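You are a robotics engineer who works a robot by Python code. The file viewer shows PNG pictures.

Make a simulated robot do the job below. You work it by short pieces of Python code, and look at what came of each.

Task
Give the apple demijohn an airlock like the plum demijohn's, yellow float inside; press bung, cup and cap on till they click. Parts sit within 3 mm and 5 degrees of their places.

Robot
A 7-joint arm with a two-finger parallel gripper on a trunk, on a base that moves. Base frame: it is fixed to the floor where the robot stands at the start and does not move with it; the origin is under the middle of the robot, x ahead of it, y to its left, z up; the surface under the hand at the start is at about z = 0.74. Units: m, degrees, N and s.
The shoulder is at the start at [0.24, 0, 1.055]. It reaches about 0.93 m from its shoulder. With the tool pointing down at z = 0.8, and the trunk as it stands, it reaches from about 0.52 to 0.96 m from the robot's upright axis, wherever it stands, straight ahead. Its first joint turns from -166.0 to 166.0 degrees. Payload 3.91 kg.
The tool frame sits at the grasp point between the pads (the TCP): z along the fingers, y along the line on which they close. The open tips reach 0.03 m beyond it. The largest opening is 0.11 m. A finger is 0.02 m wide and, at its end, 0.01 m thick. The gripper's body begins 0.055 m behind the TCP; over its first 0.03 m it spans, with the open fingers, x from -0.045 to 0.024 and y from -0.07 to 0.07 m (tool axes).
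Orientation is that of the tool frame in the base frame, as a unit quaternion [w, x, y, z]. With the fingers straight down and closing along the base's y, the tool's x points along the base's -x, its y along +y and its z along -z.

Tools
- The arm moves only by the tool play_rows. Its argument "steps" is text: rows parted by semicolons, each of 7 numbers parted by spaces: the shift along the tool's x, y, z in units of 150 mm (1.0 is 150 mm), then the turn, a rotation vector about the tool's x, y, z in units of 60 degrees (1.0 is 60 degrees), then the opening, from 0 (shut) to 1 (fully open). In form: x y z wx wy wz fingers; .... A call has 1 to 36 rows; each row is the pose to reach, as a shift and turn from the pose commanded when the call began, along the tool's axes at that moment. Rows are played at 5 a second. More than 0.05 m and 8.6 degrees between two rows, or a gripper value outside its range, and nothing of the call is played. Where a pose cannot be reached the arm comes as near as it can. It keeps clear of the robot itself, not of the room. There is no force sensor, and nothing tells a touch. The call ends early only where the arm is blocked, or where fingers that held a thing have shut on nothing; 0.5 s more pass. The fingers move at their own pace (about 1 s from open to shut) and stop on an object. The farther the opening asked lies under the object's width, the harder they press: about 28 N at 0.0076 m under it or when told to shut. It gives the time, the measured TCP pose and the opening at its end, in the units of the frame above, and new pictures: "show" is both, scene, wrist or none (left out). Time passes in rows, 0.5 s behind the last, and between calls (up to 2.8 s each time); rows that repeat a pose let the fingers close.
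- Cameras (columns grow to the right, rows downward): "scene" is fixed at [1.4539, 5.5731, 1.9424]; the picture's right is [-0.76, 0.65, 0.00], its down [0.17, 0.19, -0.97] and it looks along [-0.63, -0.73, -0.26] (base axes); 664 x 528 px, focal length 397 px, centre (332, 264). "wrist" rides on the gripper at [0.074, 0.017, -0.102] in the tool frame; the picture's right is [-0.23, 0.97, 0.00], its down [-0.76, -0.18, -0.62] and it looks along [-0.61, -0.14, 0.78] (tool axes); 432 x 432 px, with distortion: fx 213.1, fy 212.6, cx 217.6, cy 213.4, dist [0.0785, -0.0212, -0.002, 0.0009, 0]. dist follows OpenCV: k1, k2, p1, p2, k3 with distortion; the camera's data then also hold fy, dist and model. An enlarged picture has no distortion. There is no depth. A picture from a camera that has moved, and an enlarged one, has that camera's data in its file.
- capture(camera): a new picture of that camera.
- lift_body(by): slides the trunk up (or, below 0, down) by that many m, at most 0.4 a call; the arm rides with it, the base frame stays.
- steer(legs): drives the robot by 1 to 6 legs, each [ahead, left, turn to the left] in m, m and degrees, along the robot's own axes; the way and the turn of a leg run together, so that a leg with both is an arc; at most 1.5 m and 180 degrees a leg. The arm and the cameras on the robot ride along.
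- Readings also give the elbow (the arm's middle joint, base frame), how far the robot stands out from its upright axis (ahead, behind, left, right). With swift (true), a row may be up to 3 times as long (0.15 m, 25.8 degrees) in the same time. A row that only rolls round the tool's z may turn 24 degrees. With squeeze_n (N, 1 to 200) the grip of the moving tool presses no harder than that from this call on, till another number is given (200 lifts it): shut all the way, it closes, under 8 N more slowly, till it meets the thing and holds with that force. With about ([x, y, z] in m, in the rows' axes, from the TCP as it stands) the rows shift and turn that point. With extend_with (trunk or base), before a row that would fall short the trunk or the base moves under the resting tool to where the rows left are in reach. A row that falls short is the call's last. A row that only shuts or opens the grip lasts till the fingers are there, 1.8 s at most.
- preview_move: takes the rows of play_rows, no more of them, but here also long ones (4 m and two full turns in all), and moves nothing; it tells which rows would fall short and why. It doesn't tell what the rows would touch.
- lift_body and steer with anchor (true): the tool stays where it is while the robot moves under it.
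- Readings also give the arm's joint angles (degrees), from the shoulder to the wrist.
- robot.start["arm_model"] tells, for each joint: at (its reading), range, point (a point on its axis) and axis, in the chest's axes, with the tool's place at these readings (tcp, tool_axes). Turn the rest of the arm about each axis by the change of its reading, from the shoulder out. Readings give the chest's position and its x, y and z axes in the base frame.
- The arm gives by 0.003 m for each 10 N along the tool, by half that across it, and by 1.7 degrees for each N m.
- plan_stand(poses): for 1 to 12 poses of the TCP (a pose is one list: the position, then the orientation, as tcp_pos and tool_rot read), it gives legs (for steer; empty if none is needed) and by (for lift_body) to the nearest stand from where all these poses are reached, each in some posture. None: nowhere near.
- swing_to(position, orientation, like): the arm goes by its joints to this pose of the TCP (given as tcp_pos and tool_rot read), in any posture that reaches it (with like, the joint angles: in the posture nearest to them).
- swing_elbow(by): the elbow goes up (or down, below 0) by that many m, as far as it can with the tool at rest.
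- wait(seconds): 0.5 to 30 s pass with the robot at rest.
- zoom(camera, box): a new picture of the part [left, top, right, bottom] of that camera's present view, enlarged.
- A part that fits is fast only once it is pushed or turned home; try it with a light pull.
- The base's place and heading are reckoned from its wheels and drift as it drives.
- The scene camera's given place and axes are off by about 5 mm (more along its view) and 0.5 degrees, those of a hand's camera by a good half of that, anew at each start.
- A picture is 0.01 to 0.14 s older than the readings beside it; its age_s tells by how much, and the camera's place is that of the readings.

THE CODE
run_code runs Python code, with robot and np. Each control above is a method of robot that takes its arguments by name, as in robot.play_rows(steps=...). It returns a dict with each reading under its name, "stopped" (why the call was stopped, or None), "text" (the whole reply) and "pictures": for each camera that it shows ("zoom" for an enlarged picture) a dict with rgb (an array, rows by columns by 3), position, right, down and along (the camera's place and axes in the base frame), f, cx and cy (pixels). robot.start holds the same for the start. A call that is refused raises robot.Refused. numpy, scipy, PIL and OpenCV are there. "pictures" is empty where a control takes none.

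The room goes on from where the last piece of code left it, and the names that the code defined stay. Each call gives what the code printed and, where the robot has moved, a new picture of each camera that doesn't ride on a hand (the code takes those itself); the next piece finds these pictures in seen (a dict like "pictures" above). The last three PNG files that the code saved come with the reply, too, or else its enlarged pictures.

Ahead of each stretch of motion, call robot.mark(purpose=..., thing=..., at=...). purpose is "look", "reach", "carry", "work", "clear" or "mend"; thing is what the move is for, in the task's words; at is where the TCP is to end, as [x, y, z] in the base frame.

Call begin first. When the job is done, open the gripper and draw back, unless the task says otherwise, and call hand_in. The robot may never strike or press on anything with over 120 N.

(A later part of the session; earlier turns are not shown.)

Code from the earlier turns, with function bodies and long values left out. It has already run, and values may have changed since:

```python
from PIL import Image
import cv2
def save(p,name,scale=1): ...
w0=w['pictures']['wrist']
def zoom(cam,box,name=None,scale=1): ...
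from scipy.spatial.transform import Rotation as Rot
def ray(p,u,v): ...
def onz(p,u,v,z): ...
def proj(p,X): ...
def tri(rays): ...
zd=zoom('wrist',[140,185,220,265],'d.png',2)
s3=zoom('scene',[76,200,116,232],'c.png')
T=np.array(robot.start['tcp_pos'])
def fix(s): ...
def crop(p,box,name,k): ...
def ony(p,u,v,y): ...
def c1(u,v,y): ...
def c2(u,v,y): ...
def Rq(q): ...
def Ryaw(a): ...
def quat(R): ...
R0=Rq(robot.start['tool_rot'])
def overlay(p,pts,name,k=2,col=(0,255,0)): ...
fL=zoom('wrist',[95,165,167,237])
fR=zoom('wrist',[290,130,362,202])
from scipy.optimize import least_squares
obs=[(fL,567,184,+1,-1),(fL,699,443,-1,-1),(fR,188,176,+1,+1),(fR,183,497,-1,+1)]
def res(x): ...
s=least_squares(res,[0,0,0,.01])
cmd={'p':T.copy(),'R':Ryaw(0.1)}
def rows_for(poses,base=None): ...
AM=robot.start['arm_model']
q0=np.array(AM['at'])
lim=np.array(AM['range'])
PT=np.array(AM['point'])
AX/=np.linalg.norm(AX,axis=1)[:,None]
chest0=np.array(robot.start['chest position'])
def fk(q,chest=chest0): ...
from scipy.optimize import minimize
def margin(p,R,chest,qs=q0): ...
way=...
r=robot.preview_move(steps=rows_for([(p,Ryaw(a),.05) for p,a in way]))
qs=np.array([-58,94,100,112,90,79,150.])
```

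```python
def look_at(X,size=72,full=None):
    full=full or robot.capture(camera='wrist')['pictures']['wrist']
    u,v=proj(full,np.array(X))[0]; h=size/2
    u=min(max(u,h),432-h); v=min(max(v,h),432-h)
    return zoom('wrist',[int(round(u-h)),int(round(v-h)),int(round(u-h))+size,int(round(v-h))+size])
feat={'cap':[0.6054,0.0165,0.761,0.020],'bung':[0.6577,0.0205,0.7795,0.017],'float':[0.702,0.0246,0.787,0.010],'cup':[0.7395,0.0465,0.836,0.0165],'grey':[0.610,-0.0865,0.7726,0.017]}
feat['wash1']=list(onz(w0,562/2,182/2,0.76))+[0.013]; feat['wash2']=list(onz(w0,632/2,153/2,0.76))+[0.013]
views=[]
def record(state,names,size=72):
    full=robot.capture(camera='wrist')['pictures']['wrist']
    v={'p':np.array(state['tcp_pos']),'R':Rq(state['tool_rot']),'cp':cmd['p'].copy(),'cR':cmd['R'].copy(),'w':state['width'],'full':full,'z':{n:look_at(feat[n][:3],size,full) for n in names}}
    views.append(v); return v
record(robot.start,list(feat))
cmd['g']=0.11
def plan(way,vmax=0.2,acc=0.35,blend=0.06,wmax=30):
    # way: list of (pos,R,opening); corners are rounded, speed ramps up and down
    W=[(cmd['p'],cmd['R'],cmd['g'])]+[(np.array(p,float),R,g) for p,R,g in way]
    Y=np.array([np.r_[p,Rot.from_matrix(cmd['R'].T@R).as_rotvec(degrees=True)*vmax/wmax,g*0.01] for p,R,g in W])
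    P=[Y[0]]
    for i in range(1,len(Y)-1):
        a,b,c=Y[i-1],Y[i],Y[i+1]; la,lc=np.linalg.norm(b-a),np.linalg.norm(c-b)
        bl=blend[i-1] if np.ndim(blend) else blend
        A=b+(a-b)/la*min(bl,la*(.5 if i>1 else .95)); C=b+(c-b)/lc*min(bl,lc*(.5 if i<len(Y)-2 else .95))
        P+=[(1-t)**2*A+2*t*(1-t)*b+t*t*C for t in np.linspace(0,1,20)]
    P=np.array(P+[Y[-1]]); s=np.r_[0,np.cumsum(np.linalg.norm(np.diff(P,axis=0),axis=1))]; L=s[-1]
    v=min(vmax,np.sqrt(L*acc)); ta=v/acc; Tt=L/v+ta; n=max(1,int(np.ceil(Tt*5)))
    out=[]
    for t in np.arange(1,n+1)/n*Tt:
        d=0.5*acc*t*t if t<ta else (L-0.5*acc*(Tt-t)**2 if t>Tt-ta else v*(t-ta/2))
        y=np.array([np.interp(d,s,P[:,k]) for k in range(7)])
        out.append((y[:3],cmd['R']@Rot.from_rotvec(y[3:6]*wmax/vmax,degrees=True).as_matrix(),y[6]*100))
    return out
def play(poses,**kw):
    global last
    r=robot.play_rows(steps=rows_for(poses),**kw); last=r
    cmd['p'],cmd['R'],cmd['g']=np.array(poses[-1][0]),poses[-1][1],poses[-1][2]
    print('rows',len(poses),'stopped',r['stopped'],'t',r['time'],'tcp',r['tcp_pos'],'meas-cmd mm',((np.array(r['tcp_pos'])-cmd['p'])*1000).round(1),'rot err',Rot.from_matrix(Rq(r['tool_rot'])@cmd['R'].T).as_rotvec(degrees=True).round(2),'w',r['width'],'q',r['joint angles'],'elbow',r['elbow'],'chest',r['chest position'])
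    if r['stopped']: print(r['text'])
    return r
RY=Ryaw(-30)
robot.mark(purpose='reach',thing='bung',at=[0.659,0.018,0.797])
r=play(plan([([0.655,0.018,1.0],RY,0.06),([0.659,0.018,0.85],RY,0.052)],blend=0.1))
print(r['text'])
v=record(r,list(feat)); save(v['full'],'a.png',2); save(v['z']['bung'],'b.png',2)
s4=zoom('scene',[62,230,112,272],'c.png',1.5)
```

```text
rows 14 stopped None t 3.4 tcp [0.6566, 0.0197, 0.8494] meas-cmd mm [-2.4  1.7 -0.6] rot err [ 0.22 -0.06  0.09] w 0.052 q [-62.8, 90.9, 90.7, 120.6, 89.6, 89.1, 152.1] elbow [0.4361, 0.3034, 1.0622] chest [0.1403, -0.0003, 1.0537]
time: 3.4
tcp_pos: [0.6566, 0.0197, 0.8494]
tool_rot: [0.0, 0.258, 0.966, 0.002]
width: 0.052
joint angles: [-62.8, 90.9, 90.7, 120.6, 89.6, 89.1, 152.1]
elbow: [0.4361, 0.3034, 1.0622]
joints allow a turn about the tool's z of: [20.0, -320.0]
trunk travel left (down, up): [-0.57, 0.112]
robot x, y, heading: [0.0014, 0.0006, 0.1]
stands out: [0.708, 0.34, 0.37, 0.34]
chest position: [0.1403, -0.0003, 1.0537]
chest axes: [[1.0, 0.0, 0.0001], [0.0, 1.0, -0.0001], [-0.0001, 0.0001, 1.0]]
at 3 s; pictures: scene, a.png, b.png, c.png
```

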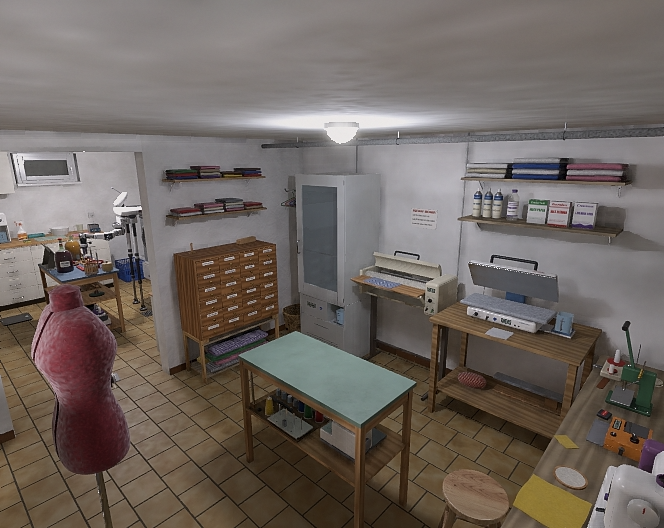

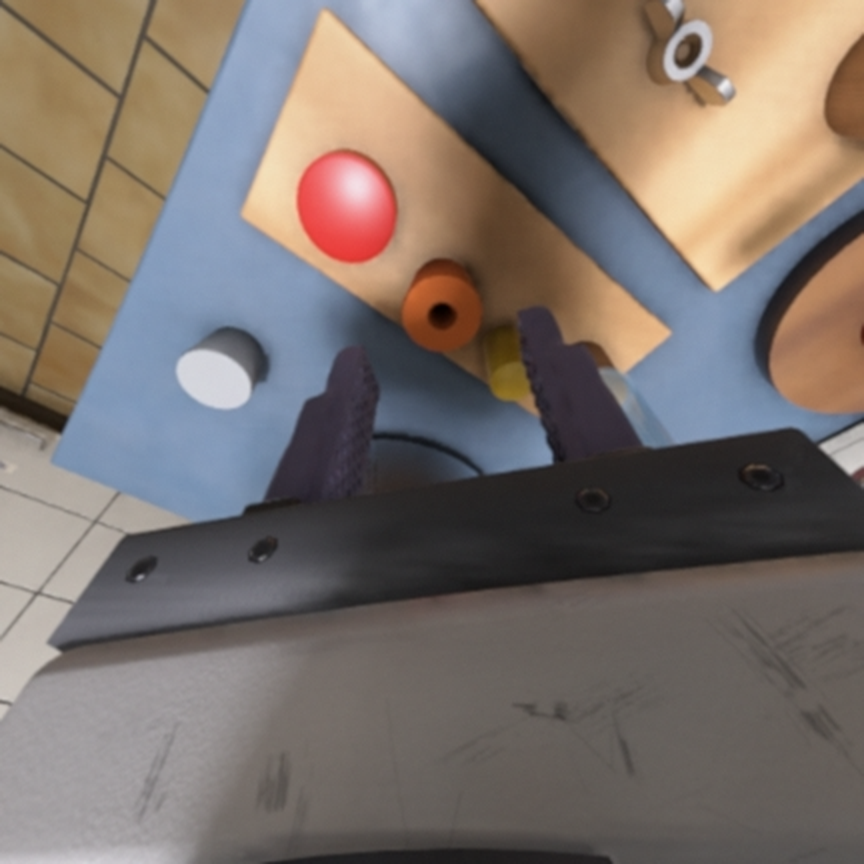

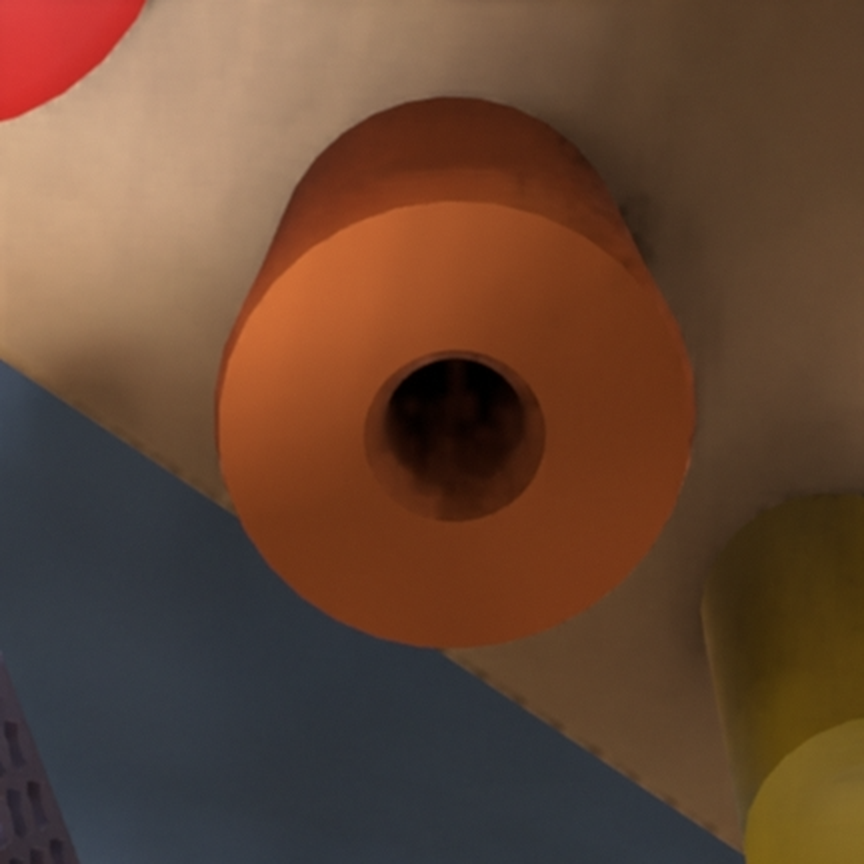

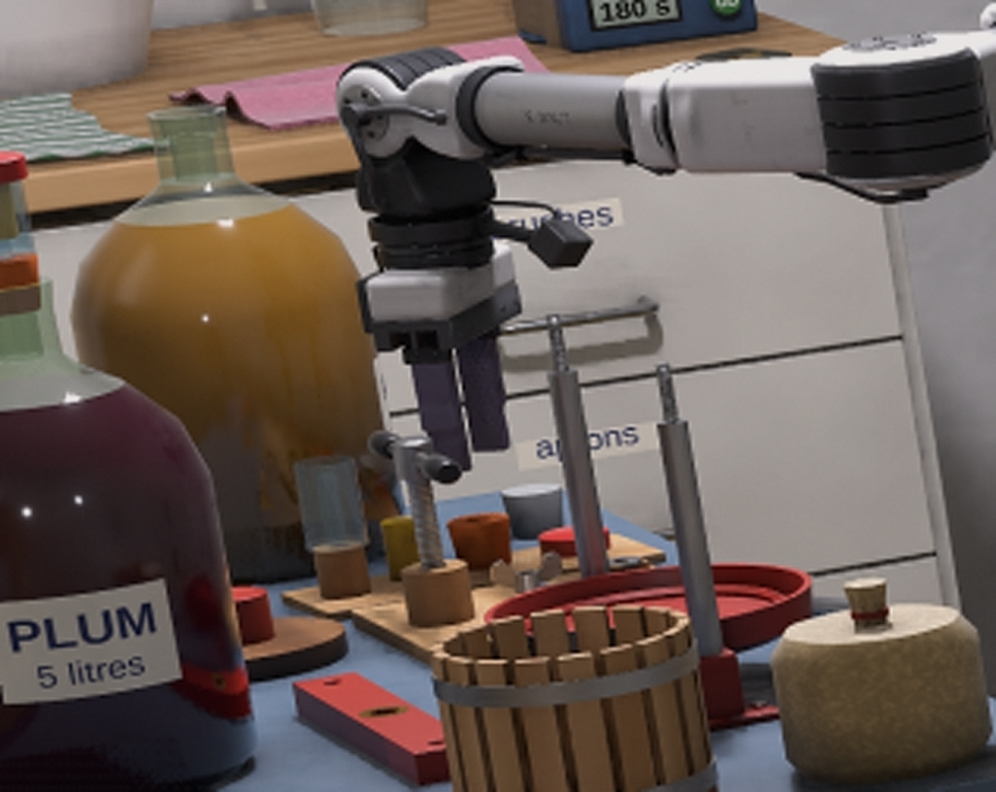

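```python
def camR(p): return np.stack([p['right'],p['down'],p['along']],1)
for v,st in zip(views,[robot.start,r]):
    f=v['full']; print('cam in cmd tool',v['cR'].T@(f['position']-v['cp']),'in meas tool',v['R'].T@(f['position']-v['p']))
    print((v['cR'].T@camR(f)).ravel(),(v['R'].T@camR(f)).ravel())
    print('fk',fk(np.array(st['joint angles']),np.array([0.14,0,1.055]))[0],v['cp'],v['p'])
    print([z['position'] for z in v['z'].values()][:2])
def circ(c,r,n=72,a0=0,a1=360):
    a=np.radians(np.linspace(a0,a1,n,endpoint=False)); return np.array(c)+r*np.stack([np.cos(a),np.sin(a),0*a],1)
from scipy.ndimage import map_coordinates,gaussian_filter
def edges(p,c,r,rng=8,n=72,a0=0,a1=360,sig=1.0):
    im=np.stack([gaussian_filter(p['rgb'][...,k].astype(float),sig) for k in range(3)],0)
    A=proj(p,circ(c,r,n,a0,a1)); B=proj(p,circ(c,r,n,a0+.1,a1+.1)); t=B-A; t/=np.linalg.norm(t,axis=1)[:,None]; N=np.stack([t[:,1],-t[:,0]],1)
    out=[]; s=np.arange(-rng,rng+.01,.25)
    for a,nn in zip(A,N):
        Q=a+s[:,None]*nn
        if Q.min()<1 or Q.max()>430: continue
        val=np.stack([map_coordinates(im[k],[Q[:,1]-.5,Q[:,0]-.5],order=3,prefilter=False) for k in range(3)],1)
        g=np.linalg.norm(np.gradient(val,axis=0),axis=1); i=g.argmax()
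        if 0<i<len(s)-1: out.append(Q[i])
    return np.array(out)
def fitc(p,c,r,rngs=(14,6,3),**kw):
    c=np.array(c,float)
    for g in rngs:
        E=edges(p,c,r,g,**kw); X=np.array([onz(p,u,v,c[2]) for u,v in E])
        s=least_squares(lambda x:(np.linalg.norm(X[:,:2]-x[:2],axis=1)-x[2])*1000,[c[0],c[1],r],loss='cauchy',f_scale=0.15)
        c[:2]=s.x[:2]; r=s.x[2]
    ok=np.abs(s.fun)<max(.15,2.5*np.median(np.abs(s.fun)))
    return c,r,E[ok],np.median(np.abs(s.fun))
def mosaic(items,name,cols=3):
    ims=[]
    for p,E in items:
        im=p['rgb'].astype(np.uint8).copy()
        for u,v in E: cv2.circle(im,(int(u),int(v)),1,(0,255,0),-1)
        ims.append(im)
    while len(ims)%cols: ims.append(ims[0]*0)
    Image.fromarray(np.vstack([np.hstack(ims[i:i+cols]) for i in range(0,len(ims),cols)])).save(name)
items=[]; OBS=[]
for i,v in enumerate(views):
    for n in (['cap','bung','grey','float'] if i==0 else ['cap','bung','grey']):
        c,rr,E,e=fitc(v['z'][n],feat[n][:3],feat[n][3],rngs=(8,4,3) if i==0 else (25,12,5,3)); print(i,n,c,round(rr,5),len(E),round(e,3)); items.append((v['z'][n],E)); OBS.append((i,n,v['z'][n],E))
mosaic(items,'a.png',4)
fL2=zoom('wrist',[145,160,217,232],'b.png',2); fR2=zoom('wrist',[235,140,307,212],'c.png',2)
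```

```text
cam in cmd tool [ 0.0736  0.0173 -0.1002] in meas tool [ 0.0736  0.0175 -0.1002]
[-0.2288 -0.7607 -0.6074  0.9735 -0.1788 -0.1426 -0.0001 -0.624   0.7815] [-0.229  -0.7606 -0.6073  0.9734 -0.1778 -0.1443  0.0018 -0.6244  0.7812]
fk [0.5557 0.0053 1.1907] [0.5565 0.0042 1.1915] [0.5565 0.0042 1.1915]
[array([0.4829, 0.0214, 1.2917]), array([0.4829, 0.0214, 1.2917])]
cam in cmd tool [ 0.0748  0.0163 -0.0999] in meas tool [ 0.0719  0.0165 -0.1004]
[-0.2242 -0.765  -0.6038  0.9746 -0.1774 -0.1372 -0.0021 -0.6191  0.7853] [-0.2258 -0.764  -0.6044  0.9742 -0.1762 -0.1412  0.0014 -0.6206  0.7841]
fk [0.6574 0.0189 0.8488] [0.659 0.018 0.85 ] [0.6566 0.0197 0.8494]
[array([0.6024, 0.0695, 0.9499]), array([0.6024, 0.0695, 0.9499])]
0 cap [0.6062 0.0163 0.761 ] 0.01971 66 0.023
0 bung [0.6583 0.0206 0.7795] 0.01687 55 0.05
0 grey [ 0.6102 -0.0866  0.7726] 0.01683 70 0.023
0 float [0.7016 0.0247 0.787 ] 0.01035 72 0.034
1 cap [0.6081 0.0166 0.761 ] 0.01942 70 0.026
1 bung [0.6593 0.0208 0.7795] 0.01655 62 0.024
1 grey [ 0.6122 -0.0838  0.7726] 0.01643 72 0.011
at 3 s; pictures: a.png, b.png, c.png
```

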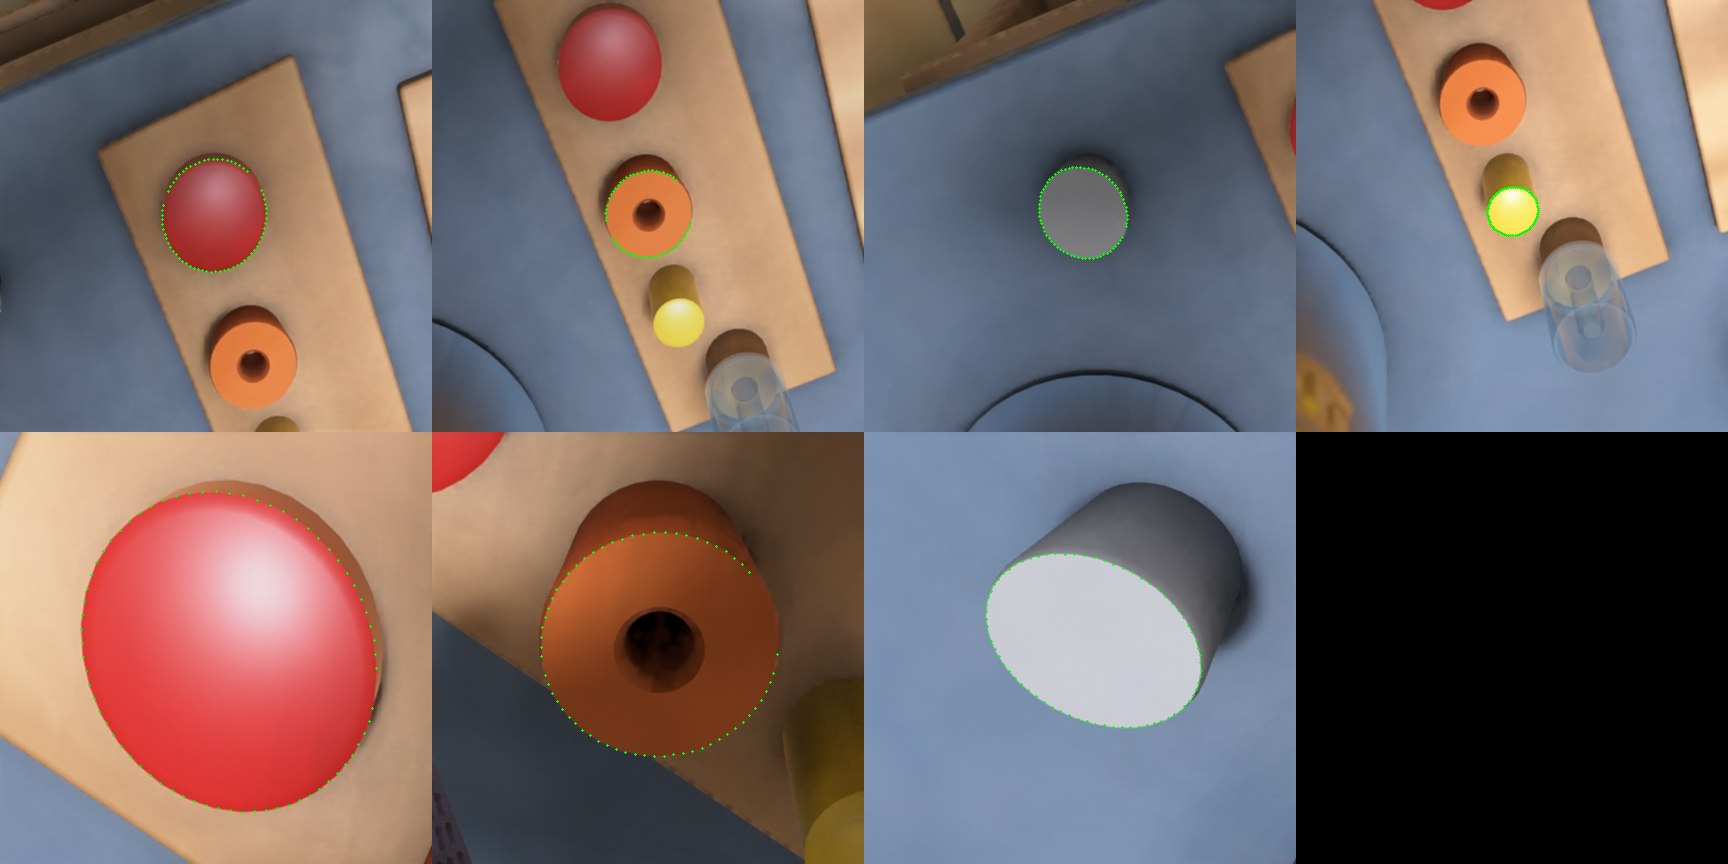

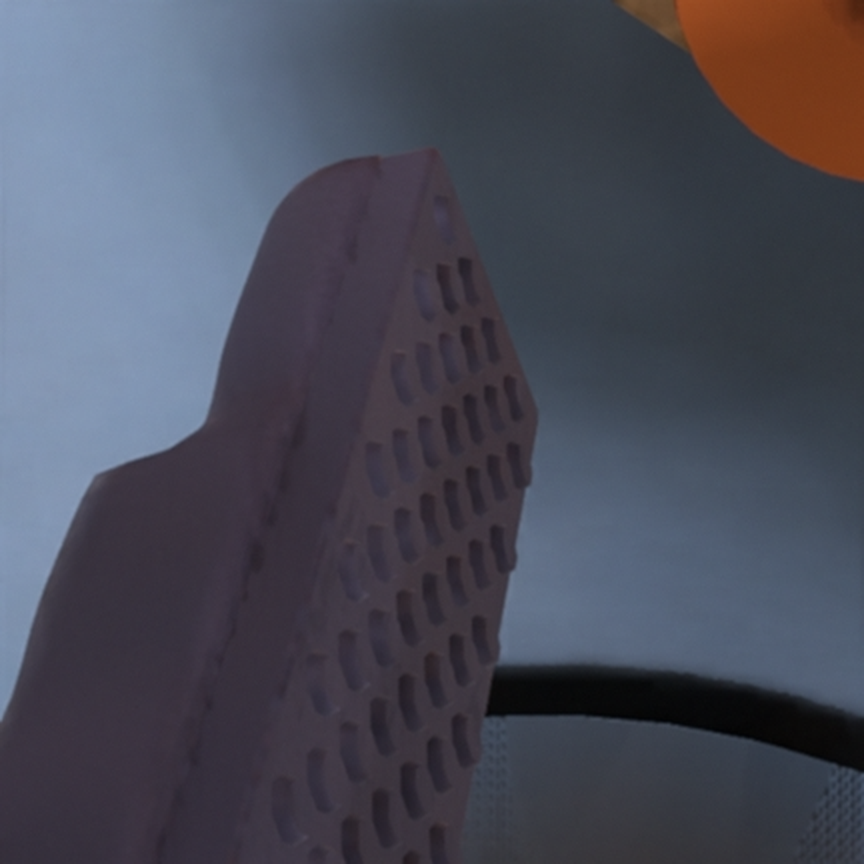

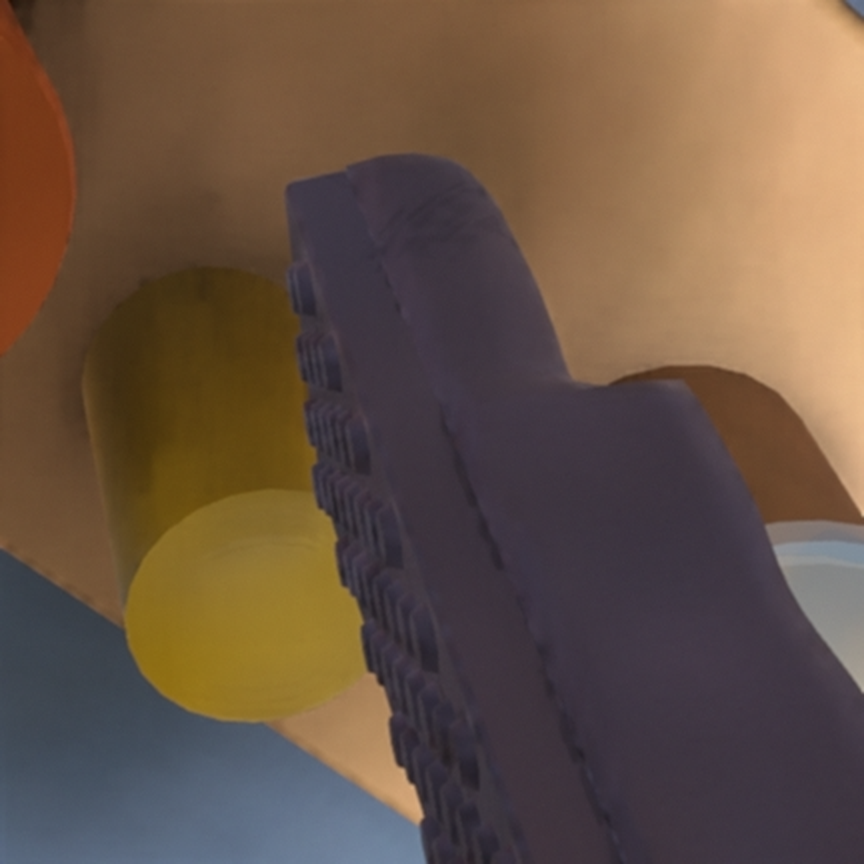

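```python
c,rr,E,e=fitc(views[1]['z']['float'],[0.702,0.0246,0.787],0.0102,rngs=(14,6,3),a0=120,a1=330); print(c,rr,len(E),e); OBS.append((1,'float',views[1]['z']['float'],E))
tn=np.array([0.074,0.017,-0.102])
def Rn_est(): return Rot.from_matrix([v['R'].T@camR(v['full']) for v in views]).mean().as_matrix()
Rn=Rn_est()
def cray(p,E):
    E=np.atleast_2d(E); return np.stack([(E[:,0]-p['cx'])/p['f'],(E[:,1]-p['cy'])/p['f'],np.ones(len(E))],1)
FO=[(fL,567,184,1,-1,.11),(fL,699,443,-1,-1,.11),(fR,188,176,1,1,.11),(fR,183,497,-1,1,.11),(fL2,436,147,1,-1,.052),(fL2,539,416,-1,-1,.052),(fR2,285,184,1,1,.052)]
def ortho(M): return Rot.from_matrix(M).as_matrix()
def BA(sp=0.0004,sr=0.06,verbose=True):
    global CAL
    names=sorted({o[1] for o in OBS}); nv=len(views)
    def unpack(x): return x[:3],x[3:6],x[6],x[7],{n:x[8+4*i:12+4*i] for i,n in enumerate(names)},x[8+4*len(names):].reshape(nv,6)
    def f(x):
        dr,dt,hw,gap,F,V=unpack(x); Rc=Rot.from_rotvec(dr).as_matrix()@Rn; tc=tn+dt; r=[dr/np.radians(.35),dt/.003,[gap/.0005]]
        for i,n,p,E in OBS:
            Rt=ortho(camR(p))@Rn.T; pt=p['position']-Rt@tn
            Rt=Rot.from_rotvec(V[i,:3]).as_matrix()@Rt; pt=pt+V[i,3:]
            o=pt+Rt@tc; D=cray(p,E)@(Rt@Rc).T; k=(F[n][2]-o[2])/D[:,2]; X=o+D*k[:,None]
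            r.append((np.linalg.norm(X[:,:2]-F[n][:2],axis=1)-F[n][3])/k*p['f']/0.3/np.sqrt(len(E)/5))
        for p,u,v,sx,sy,wd in FO:
            c=Rc.T@(np.array([sx*hw,sy*(wd/2+gap),.03])-tc); r.append((c[:2]/c[2]-cray(p,[u/2,v/2])[0,:2])*p['f']/1.5)
        r+=[V[:,:3].ravel()/np.radians(sr),V[:,3:].ravel()/sp]
        return np.concatenate(r)
    x0=np.r_[np.zeros(6),.01,0,np.concatenate([feat[n] for n in names]),np.zeros(6*nv)]
    s=least_squares(f,x0,x_scale=1e-3); dr,dt,hw,gap,F,V=unpack(s.x); sd=unpack(np.sqrt(np.diag(np.linalg.inv(s.jac.T@s.jac))))
    CAL={'Rc':Rot.from_rotvec(dr).as_matrix()@Rn,'tc':tn+dt,'V':V}
    if verbose:
        print('cost',s.cost,'dr',np.degrees(dr),np.degrees(sd[0]),'dt',dt,sd[1],hw,gap)
        for n in names: print(n,F[n].round(5)*1000,sd[4][n].round(5)*1000)
        print(np.c_[np.degrees(V[:,:3]),V[:,3:]*1000].round(2))
    for n in names: feat[n]=list(F[n])
BA()
def toolpose(p):
    Rt=ortho(camR(p))@Rn.T; return p['position']-Rt@tn,Rt
def cal(p):
    pt,Rt=toolpose(p); q=dict(p); M=Rt@CAL['Rc']; q['position']=pt+Rt@CAL['tc']; q['right'],q['down'],q['along']=M.T; return q
for v in views: print(toolpose(v['full'])[0],v['cp'],v['p'])
```

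```text
[0.7017 0.0251 0.787 ] 0.010165491587999523 69 0.02317021399739997
cost 10.862790758807412 dr [0.1432 0.0483 0.1601] [0.0872 0.0938 0.0882] dt [-0.0015 -0.0025 -0.003 ] [0.0004 0.0003 0.0006] 0.009682641556777463 0.0007570843017518421
bung [660.52  16.2  778.17  16.97] [0.52 0.45 0.92 0.05]
cap [607.99  12.01 759.31  19.91] [0.5  0.45 0.9  0.05]
float [704.48  20.28 784.92  10.47] [0.58 0.47 0.93 0.04]
grey [612.02 -91.95 770.13  16.98] [0.52 0.51 0.87 0.04]
[[-0.    0.03 -0.01 -0.12 -0.04 -0.05]
 [-0.01 -0.02  0.01  0.12  0.04  0.05]]
[0.5571 0.0046 1.1898] [0.5565 0.0042 1.1915] [0.5565 0.0042 1.1915]
[0.6581 0.0185 0.8476] [0.659 0.018 0.85 ] [0.6566 0.0197 0.8494]
at 3 s; pictures: none, as the robot has not moved
```

```python
def now():
    global off
    full=robot.capture(camera='wrist')['pictures']['wrist']; pt,Rt=toolpose(full); off=pt-cmd['p']
    print('tool(cam)',pt,'off mm',(off*1000).round(1),'rot',Rot.from_matrix(Rt@cmd['R'].T).as_rotvec(degrees=True).round(2)); return full,pt,Rt
now()
tg=np.array([0.6605,0.0162,0.796])-off
robot.mark(purpose='reach',thing='bung',at=[0.6605,0.0162,0.796])
ps=plan([(tg+[0,0,0.025],RY,0.05),(tg,RY,0.046)],vmax=0.1,acc=0.2)
r=play(ps+[(tg,RY,0.0)])
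full,pt,Rt=now()
save(full,'a.png',2)
zz=cal(look_at(feat['bung'][:3],90,full)); c,rr,E,e=fitc(zz,feat['bung'][:3],0.0063,rngs=(10,5,3)); print(c,rr,e,'in tool',Rt.T@(c-pt))
overlay(zz,np.r_[circ(c,rr),circ(c,0.017)],'b.png')
```

```text
tool(cam) [0.6581 0.0185 0.8476] off mm [-0.9  0.5 -2.4] rot [0.32 0.03 0.19]
rows 7 stopped None t 5.6 tcp [0.66, 0.0151, 0.797] meas-cmd mm [-1.4 -0.6 -1.4] rot err [-0.09 -0.33  0.09] w 0.0328 q [-62.1, 87.6, 96.8, 119.7, 95.7, 85.0, 151.9] elbow [0.4375, 0.301, 1.0337] chest [0.1403, -0.0003, 1.0537]
tool(cam) [0.6622 0.0136 0.7984] off mm [ 0.8 -2.  -0. ] rot [-0.06 -0.26  0.16]
[0.6605 0.0163 0.7782] 0.006631672116346994 0.14718775669161738 in tool [0.0029 0.0014 0.0202]
at 6 s; pictures: scene, a.png, b.png
```

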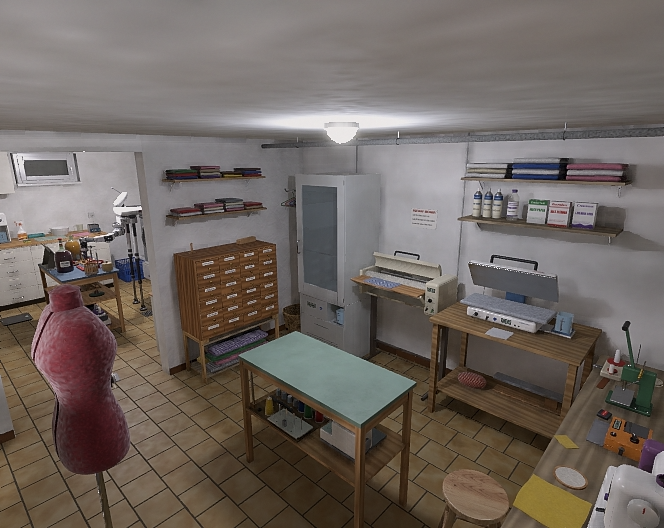

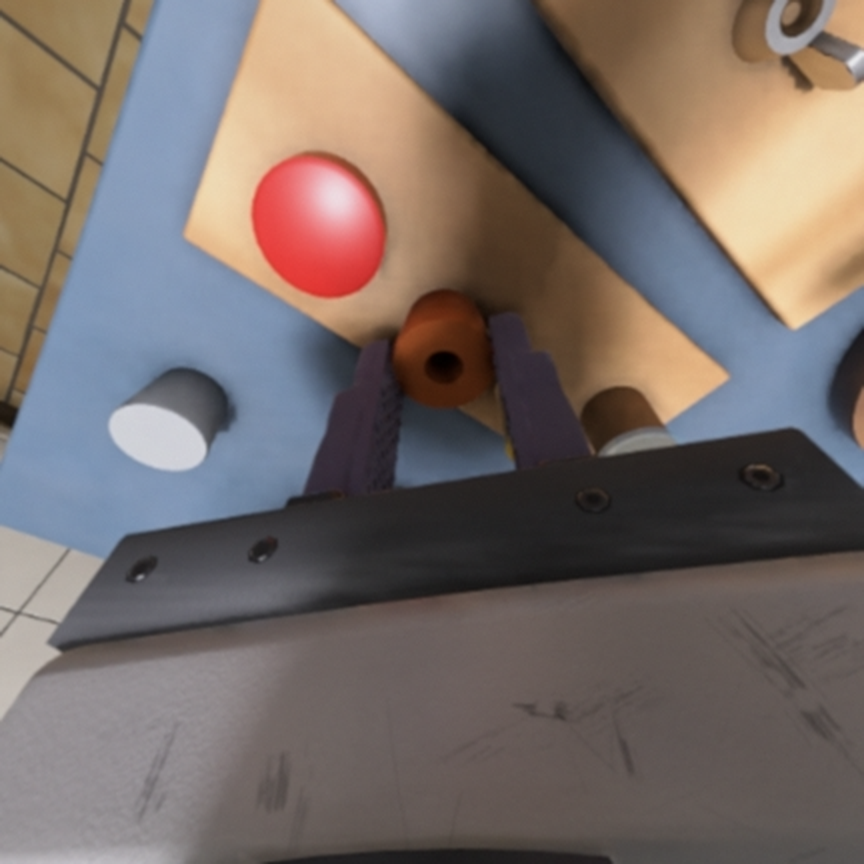

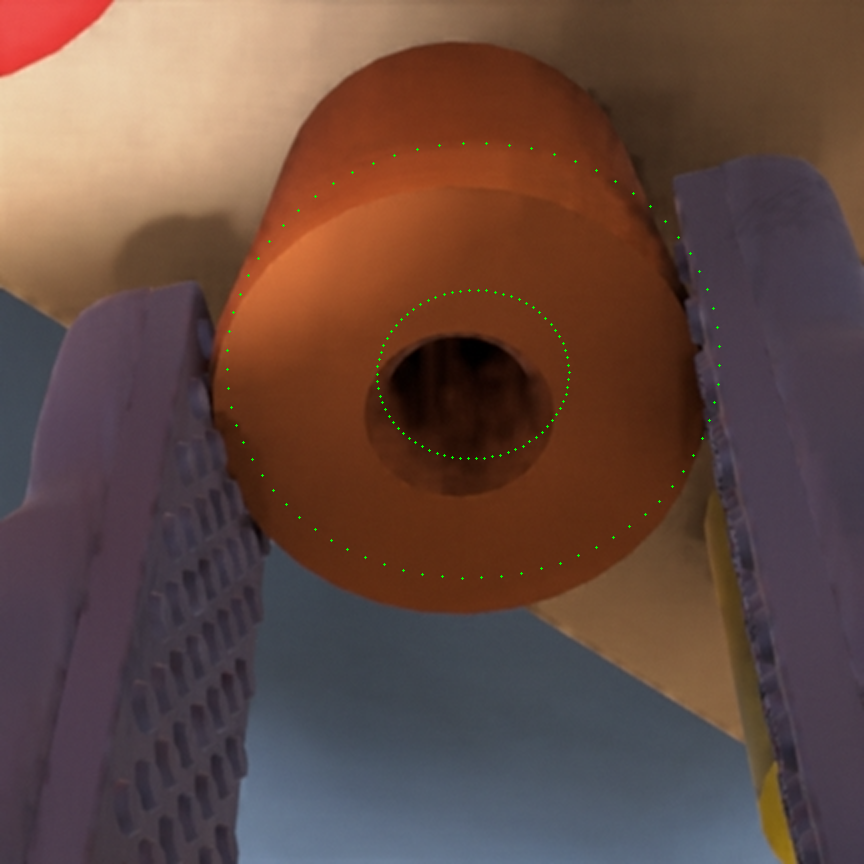

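```python
v=record(r,['cap','grey','bung'],96)
items=[]
for n in ('cap','grey'):
    c,rr,E,e=fitc(cal(v['z'][n]),feat[n][:3],feat[n][3],rngs=(25,20,12,5,3)); print(n,c,rr,len(E),e); OBS.append((2,n,v['z'][n],E)); items.append((v['z'][n],E))
c,rr,Eb,e=fitc(cal(v['z']['bung']),np.array(feat['bung'][:3])+[.002,-.002,0],0.017,rngs=(8,5,3)); print(c,rr,e); items.append((v['z']['bung'],Eb))
mosaic(items,'a.png')
def BA(sp=0.0004,sr=0.08,verbose=True):
    global CAL,Rn
    Rn=Rn_est(); names=sorted({o[1] for o in OBS}); nv=len(views)
    def unpack(x): return x[:3],x[3:6],x[6],x[7],{n:x[14+4*i:18+4*i] for i,n in enumerate(names)},x[14+4*len(names):].reshape(nv,6),x[8:14]
    M1=np.array([np.r_[Rot.from_matrix(v['R']@v['cR'].T).as_rotvec(),v['p']-v['cp']] for v in views])
    M2=np.array([np.r_[Rot.from_matrix(toolpose(v['full'])[1]@v['cR'].T).as_rotvec(),toolpose(v['full'])[0]-v['cp']] for v in views])
    sm=np.r_[[np.radians(.2)]*3,[.001]*3]; sc=np.r_[[np.radians(sr)]*3,[sp]*3]
    def f(x):
        dr,dt,hw,gap,F,V,O=unpack(x); Rc=Rot.from_rotvec(dr).as_matrix()@Rn; tc=tn+dt; r=[dr/np.radians(.35),dt/.003,[gap/.001]]
        RV=Rot.from_rotvec(V[:,:3]).as_matrix()
        for i,n,p,E in OBS:
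            Rt=RV[i]@views[i]['cR']; pt=views[i]['cp']+V[i,3:]
            o=pt+Rt@tc; D=cray(p,E)@(Rt@Rc).T; k=(F[n][2]-o[2])/D[:,2]; X=o+D*k[:,None]
            r.append((np.linalg.norm(X[:,:2]-F[n][:2],axis=1)-F[n][3])/k*p['f']/0.3/np.sqrt(len(E)/5))
        for p,u,v,sx,sy,wd in FO:
            c=Rc.T@(np.array([sx*hw,sy*(wd/2+gap),.03])-tc); r.append((c[:2]/c[2]-cray(p,[u/2,v/2])[0,:2])*p['f']/1.5)
        r+=[((V-M1)/sm).ravel(),((V-M2)/sm).ravel(),((V-O)/sc).ravel()]
        return np.concatenate(r)
    x0=np.r_[np.zeros(6),.01,0,np.zeros(6),np.concatenate([feat[n] for n in names]),np.zeros(6*nv)]
    s=least_squares(f,x0,x_scale=1e-3); dr,dt,hw,gap,F,V,O=unpack(s.x); sd=unpack(np.sqrt(np.diag(np.linalg.inv(s.jac.T@s.jac))))
    CAL={'Rc':Rot.from_rotvec(dr).as_matrix()@Rn,'tc':tn+dt,'V':V,'O':O}
    if verbose:
        print('cost',s.cost,'dr',np.degrees(dr),np.degrees(sd[0]),'dt',dt,sd[1],hw,gap)
        for n in names: print(n,F[n].round(5)*1000,sd[4][n].round(5)*1000)
        print(np.c_[np.degrees(V[:,:3]),V[:,3:]*1000].round(2)[-6:]); print('O',np.degrees(O[:3]),O[3:]*1000)
    for n in names: feat[n]=list(F[n])
BA()
def tpose(i=None):
    if i is None: return cmd['p']+CAL['O'][3:],Rot.from_rotvec(CAL['O'][:3]).as_matrix()@cmd['R']
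    return views[i]['cp']+CAL['V'][i,3:],Rot.from_rotvec(CAL['V'][i,:3]).as_matrix()@views[i]['cR']
def cal(p,i=None):
    pt,Rt=tpose(i); q=dict(p); M=Rt@CAL['Rc']; q['position']=pt+Rt@CAL['tc']; q['right'],q['down'],q['along']=M.T; return q
def fit3(p,E,r,c0,tilt=False):
    o=p['position']; D=cray(p,E)@camR(p).T
    def f(x):
        n=np.array([x[3],x[4],1]) if tilt else np.array([0,0,1.]); k=((x[:3]-o)@n)/(D@n); return (np.linalg.norm(o+D*k[:,None]-x[:3],axis=1)-r)*1000
    s=least_squares(f,np.r_[c0,0,0] if tilt else c0,x_scale=1e-3,loss='soft_l1',f_scale=.1); return s.x,np.std(s.fun)
pt,Rt=tpose(2)
for tl in (False,True):
    x,e=fit3(cal(v['z']['bung'],2),Eb,feat['bung'][3],feat['bung'][:3],tl); print(x,e,'in tool',Rt.T@(x[:3]-pt))
```

```text
cap [0.609  0.0107 0.7593] 0.021124182601575604 40 0.11957239312151806
grey [ 0.6132 -0.0959  0.7701] 0.01723563963516887 72 0.00029159582295816555
[0.6622 0.0135 0.7782] 0.0171878823681108 0.04972849303880311
cost 309.65153001243567 dr [-0.1173 -0.1103  0.072 ] [0.0918 0.0984 0.09  ] dt [-0.0011 -0.0033 -0.003 ] [0.0004 0.0003 0.0006] 0.009702541599642171 0.000806429317124068
bung [659.67  17.99 782.92  16.82] [0.53 0.49 0.87 0.04]
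cap [607.64  14.24 765.43  19.72] [0.51 0.5  0.82 0.04]
float [703.45  21.95 789.43  10.42] [0.58 0.5  0.88 0.04]
grey [611.92 -89.81 772.88  16.76] [0.55 0.53 0.8  0.03]
[[ 0.14 -0.15 -0.19 -0.08 -0.02 -1.15]
 [ 0.71 -0.02  0.22 -1.24  1.3   0.64]
 [-0.46 -0.26  0.15 -0.28 -1.33 -2.5 ]]
O [ 0.1301 -0.143   0.0612] [-0.5322 -0.0197 -1.0012]
[0.6596 0.0152 0.7788] 0.048967930205281764 in tool [0.0019 0.0001 0.0171]
[ 0.6596  0.0152  0.7788 -0.0047 -0.0062] 0.039972196117157924 in tool [0.0019 0.     0.0171]
at 6 s; pictures: a.png
```

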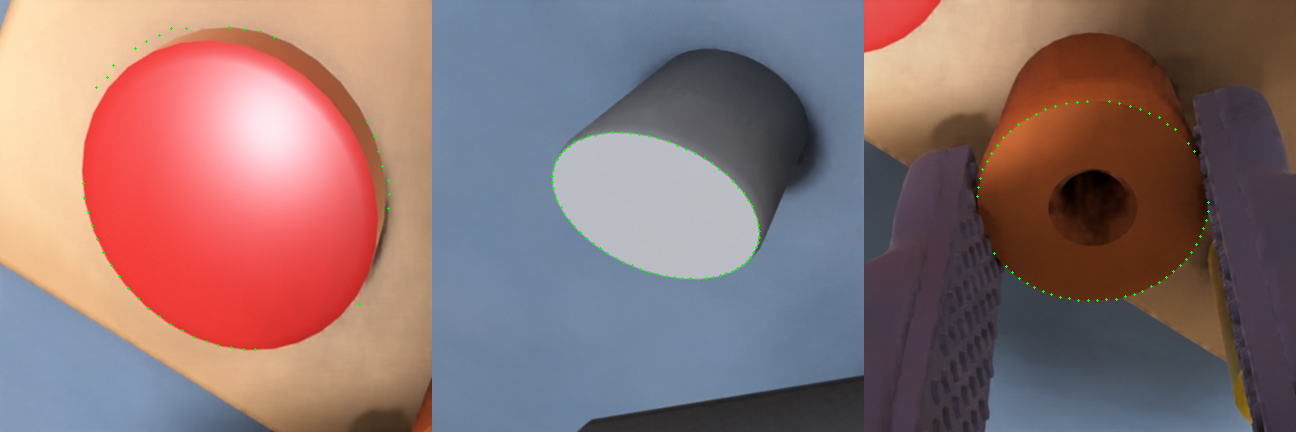

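```python
def redness(p):
    q=dict(p); a=p['rgb'].astype(float); g=(a[...,1]-a[...,2])/(a.sum(2)+1)*2000; q['rgb']=np.stack([g,g,g],2); return q
OBS=[o for o in OBS if not(o[0]==2 and o[1]=='cap')]
BA(verbose=False)
pz=cal(views[2]['z']['cap'],2)
X=np.array([onz(pz,u,vv,feat['cap'][2]) for u,vv in [(83,170),(200,41),(377,220),(255,349),(130,290),(320,100)]])
s=least_squares(lambda x:np.linalg.norm(X[:,:2]-x[:2],axis=1)-x[2],[.6,0,.02]).x
c,rr,E,e=fitc(pz,[s[0],s[1],feat['cap'][2]],s[2],rngs=(4,3,3)); print(c,rr,len(E),e); OBS.append((2,'cap',views[2]['z']['cap'],E))
mosaic([(pz,E)],'a.png',1)
BA()
pt,Rt=tpose(2)
for tl in (False,True):
    x,e=fit3(cal(v['z']['bung'],2),Eb,feat['bung'][3],feat['bung'][:3],tl); print(x,e,'in tool',Rt.T@(x[:3]-pt))
```

```text
[0.6078 0.0119 0.7603] 0.01998024783022293 71 0.030394940832031633
cost 29.254565512510563 dr [ 0.1157 -0.071   0.1796] [0.0919 0.0983 0.0899] dt [-0.0012 -0.0025 -0.0031] [0.0004 0.0003 0.0006] 0.009709002849269241 0.0008567456143681073
bung [660.24  16.19 779.68  16.97] [0.53 0.49 0.87 0.04]
cap [607.83  11.98 760.66  19.91] [0.51 0.5  0.83 0.04]
float [704.09  20.28 786.64  10.48] [0.58 0.5  0.88 0.04]
grey [611.75 -91.9  771.62  16.98] [0.55 0.53 0.8  0.03]
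[[ 0.09 -0.13 -0.06 -0.32 -0.07 -0.94]
 [ 0.21 -0.09  0.15 -1.06  0.55 -1.35]
 [-0.02 -0.2   0.08 -0.22 -0.54 -0.72]]
O [ 0.0953 -0.1392  0.0573] [-0.5322 -0.0197 -1.0012]
[0.6602 0.0157 0.7794] 0.05768181917805782 in tool [0.0012 0.     0.0183]
[ 0.6601  0.0158  0.7796 -0.0011 -0.0108] 0.04033194188885644 in tool [0.0013 0.     0.0181]
at 6 s; pictures: a.png
```

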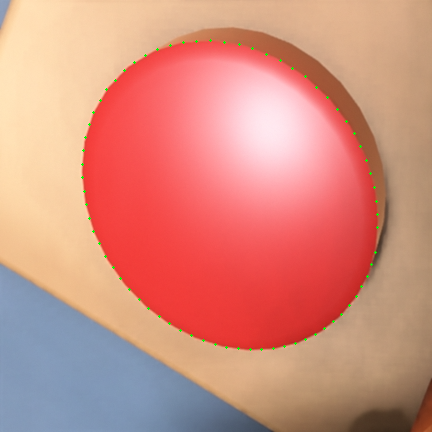

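```python
robot.mark(purpose='carry',thing='bung',at=[0.762,-0.130,1.073])
r=robot.lift_body(by=0.09); print(r['text'])
cmd['p']=cmd['p']+[0,0,0.09]
assert r['stopped'] is None and r['width']>0.028
r=play(plan([([0.665,0.01,1.13],RY,0),([0.762,-0.130,1.125],RY,0)],blend=0.08))
feat['neck']=[0.762,-0.130,1.039,0.0215]
v=record(r,['neck','grey','cap'],84); save(v['full'],'a.png',2); save(v['z']['neck'],'b.png',2)
s4=zoom('scene',[52,218,92,250],'c.png',1.5)
```

```text
time: 7.5
tcp_pos: [0.6605, 0.0166, 0.8855]
tool_rot: [0.003, 0.258, 0.966, 0.0]
width: 0.0328
joint angles: [-62.1, 88.0, 96.8, 119.7, 95.4, 84.9, 151.9]
elbow: [0.4385, 0.3021, 1.1261]
trunk travel left (down, up): [-0.66, 0.022]
robot x, y, heading: [0.0015, 0.0006, 0.1]
stands out: [0.71, 0.34, 0.367, 0.34]
chest position: [0.1403, -0.0003, 1.142]
chest axes: [[1.0, 0.0, -0.0003], [0.0, 1.0, -0.0001], [0.0003, 0.0001, 1.0]]
rows 13 stopped None t 10.4 tcp [0.7616, -0.1291, 1.1237] meas-cmd mm [-0.4  0.9 -1.3] rot err [-0.03 -0.11 -0.02] w 0.0328 q [-32.2, 107.0, 80.0, 87.7, 73.2, 100.2, 151.5] elbow [0.5472, 0.1514, 1.2534] chest [0.1401, -0.0006, 1.1422]
at 10 s; pictures: scene, a.png, b.png, c.png
```

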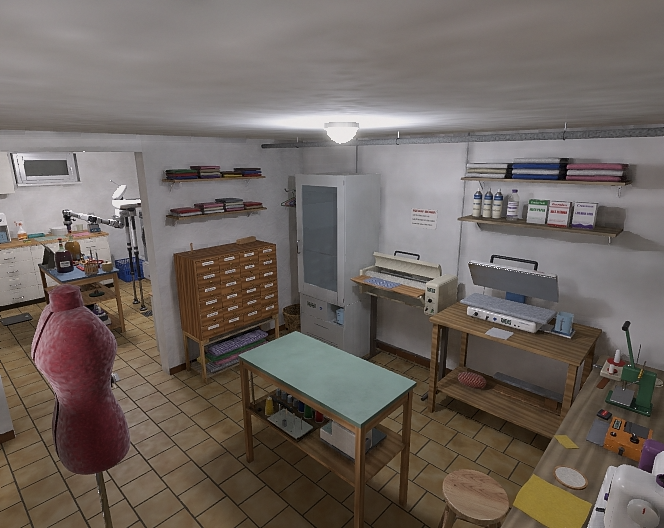

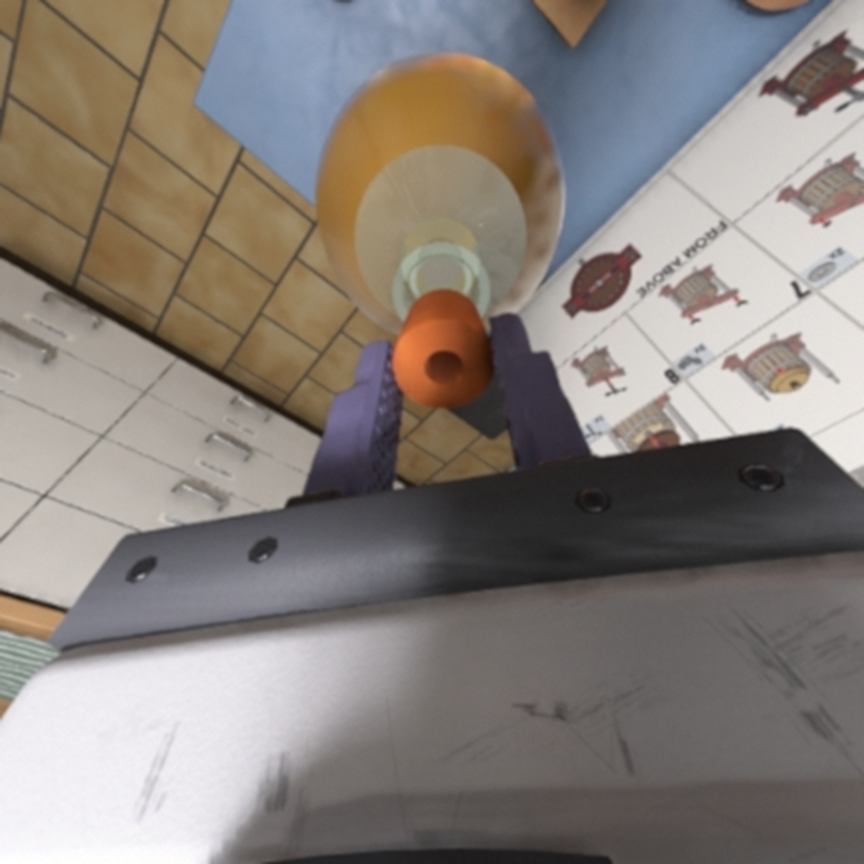

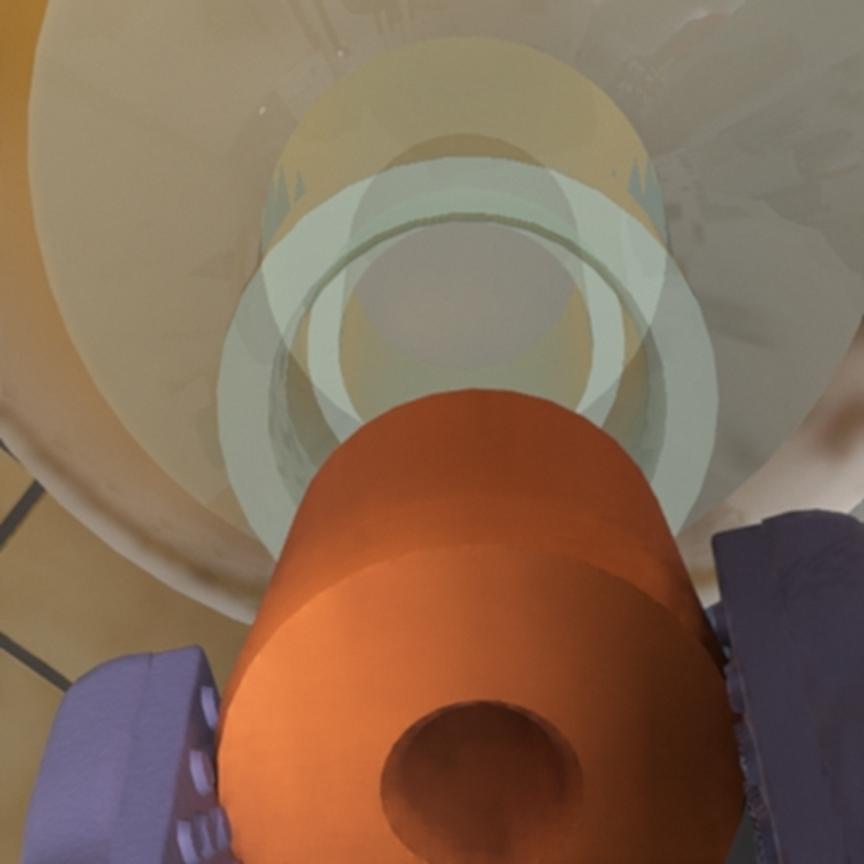

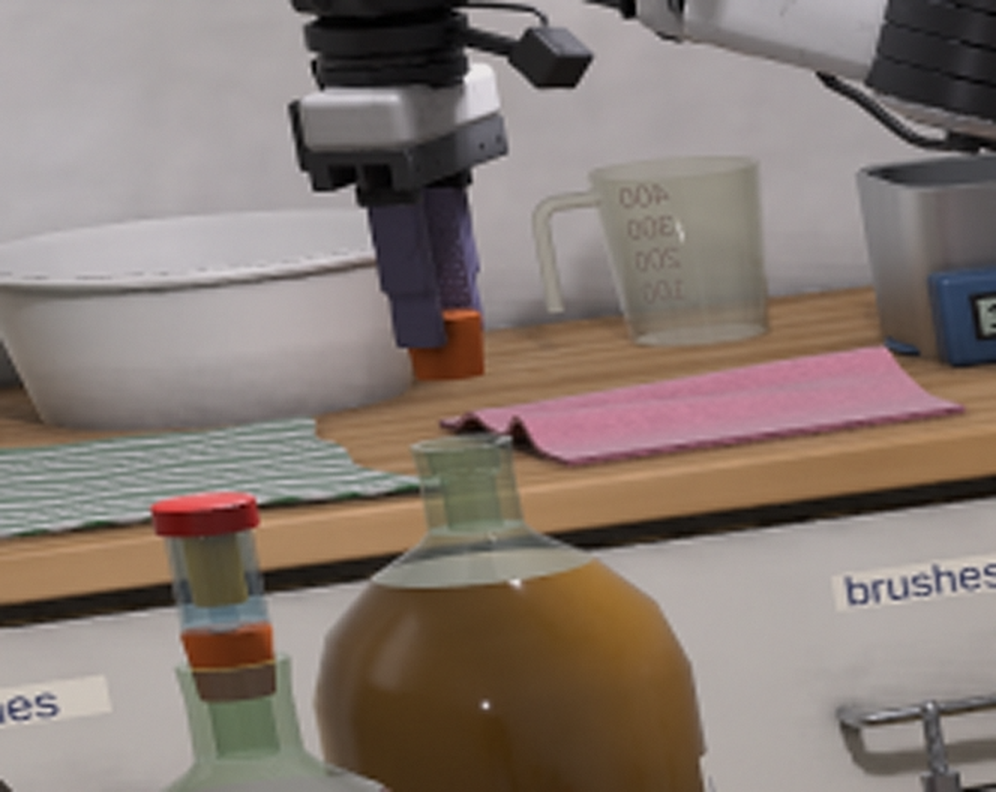

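```python
def fitpts(p,pts,z,k=2,rngs=(3,2),**kw):
    X=np.array([onz(p,u/k,vv/k,z) for u,vv in pts])
    s=least_squares(lambda x:np.linalg.norm(X[:,:2]-x[:2],axis=1)-x[2],[*X[:,:2].mean(0),.02]).x
    return fitc(p,[s[0],s[1],z],s[2],rngs=rngs,**kw)
pn=cal(v['z']['neck']); items=[]
c,rr,En,e=fitpts(pn,[(218,400),(465,156),(718,400),(250,525),(690,515),(300,215)],1.039); print('rim',c,rr,e)
c2_,rr2,En2,e=fitpts(pn,[(465,37),(275,180),(655,170),(340,85),(590,82)],0.995); print('neckbot',c2_,rr2,e)
c3_,rr3,En3,e=fitpts(pn,[(308,345),(626,345),(330,275),(600,270),(335,425),(605,420)],1.024); print('step',c3_,rr3,e)
c4_,rr4,En4,e=fitpts(pn,[(269,400),(666,400),(465,212),(295,490),(655,455)],1.039); print('rim in',c4_,rr4,e)
items.append((pn,np.r_[En,En2,En3,En4]))
zl=zoom('wrist',[170,65,270,165]); pl=cal(zl); fullc=cal(v['full'])
X=np.array([onz(fullc,u/2,vv/2,0.971) for u,vv in [(355,235),(440,145),(526,235)]]); 
c,rr,El,e=fitpts(pl,proj(pl,X),0.971,k=1,rngs=(8,4,3)); print('liq',c,rr,e); items.append((pl,El))
p0=cal(zd,0)
c,rr,El0,e=fitpts(p0,[(157,470),(385,310),(661,520),(250,610),(590,640),(560,370)],0.971,rngs=(4,3)); print('liq0',c,rr,e)
c,rr,Eb0,e=fitpts(p0,[(281,570),(385,501),(505,590),(320,518),(470,530),(490,630)],0.995,rngs=(3,2)); print('nb0',c,rr,e)
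items.append((p0,np.r_[El0,Eb0])); mosaic(items,'a.png')
feat['liq']=[0.761,-0.131,0.971,0.05]
OBS+=[(0,'liq',zd,El0),(3,'liq',zl,El)]
BA()
pn=cal(v['z']['neck'],3)
for zt in (1.036,1.038,1.040,1.042):
    X=np.array([onz(pn,*q,zt) for q in En]); print(zt,least_squares(lambda x:np.linalg.norm(X[:,:2]-x[:2],axis=1)-x[2],[*X[:,:2].mean(0),.02]).x*1000)
crop(s4,(240,190,370,370),'b.png',6)
```

```text
rim [ 0.7615 -0.1307  1.039 ] 0.022135916940515886 0.0412200247540042
neckbot [ 0.7615 -0.1306  0.995 ] 0.021108357796356652 0.03963883218836492
step [ 0.7612 -0.1304  1.024 ] 0.014865048711584958 0.02766978583809525
rim in [ 0.7615 -0.1307  1.039 ] 0.01761407549405065 0.029120570005029822
liq [ 0.7621 -0.1311  0.971 ] 0.048863762674700745 0.00981940513470475
liq0 [ 0.7651 -0.133   0.971 ] 0.04857931508627717 0.009985642549621698
nb0 [ 0.7625 -0.1316  0.995 ] 0.02099606126685133 0.09027018694618069
cost 33.83960643079269 dr [ 0.1416 -0.067   0.1337] [0.0845 0.092  0.0822] dt [-0.0012 -0.0026 -0.003 ] [0.0004 0.0003 0.0006] 0.009704977646544112 0.000821689055423986
bung [660.49  16.18 779.62  16.96] [0.49 0.45 0.85 0.04]
cap [608.09  11.89 760.58  19.91] [0.47 0.45 0.8  0.04]
float [704.33  20.32 786.59  10.48] [0.53 0.45 0.86 0.04]
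grey [612.14 -92.   771.58  16.99] [0.48 0.48 0.78 0.03]
liq [ 761.25 -130.43  976.04   47.86] [0.65 0.54 0.94 0.12]
[[ 0.05 -0.12 -0.04 -0.08  0.02 -0.86]
 [ 0.18 -0.08  0.17 -0.84  0.6  -1.33]
 [-0.05 -0.19  0.1   0.01 -0.51 -0.71]
 [ 0.02 -0.12  0.05 -0.19 -0.18 -1.13]]
O [ 0.0518 -0.1271  0.0709] [-0.2746 -0.0155 -1.0091]
1.036 [ 762.686  -131.7449   22.4559]
1.038 [ 762.0949 -131.2226   22.223 ]
1.04 [ 761.5039 -130.7002   21.9901]
1.042 [ 760.9128 -130.1778   21.7571]
at 10 s; pictures: a.png, b.png
```

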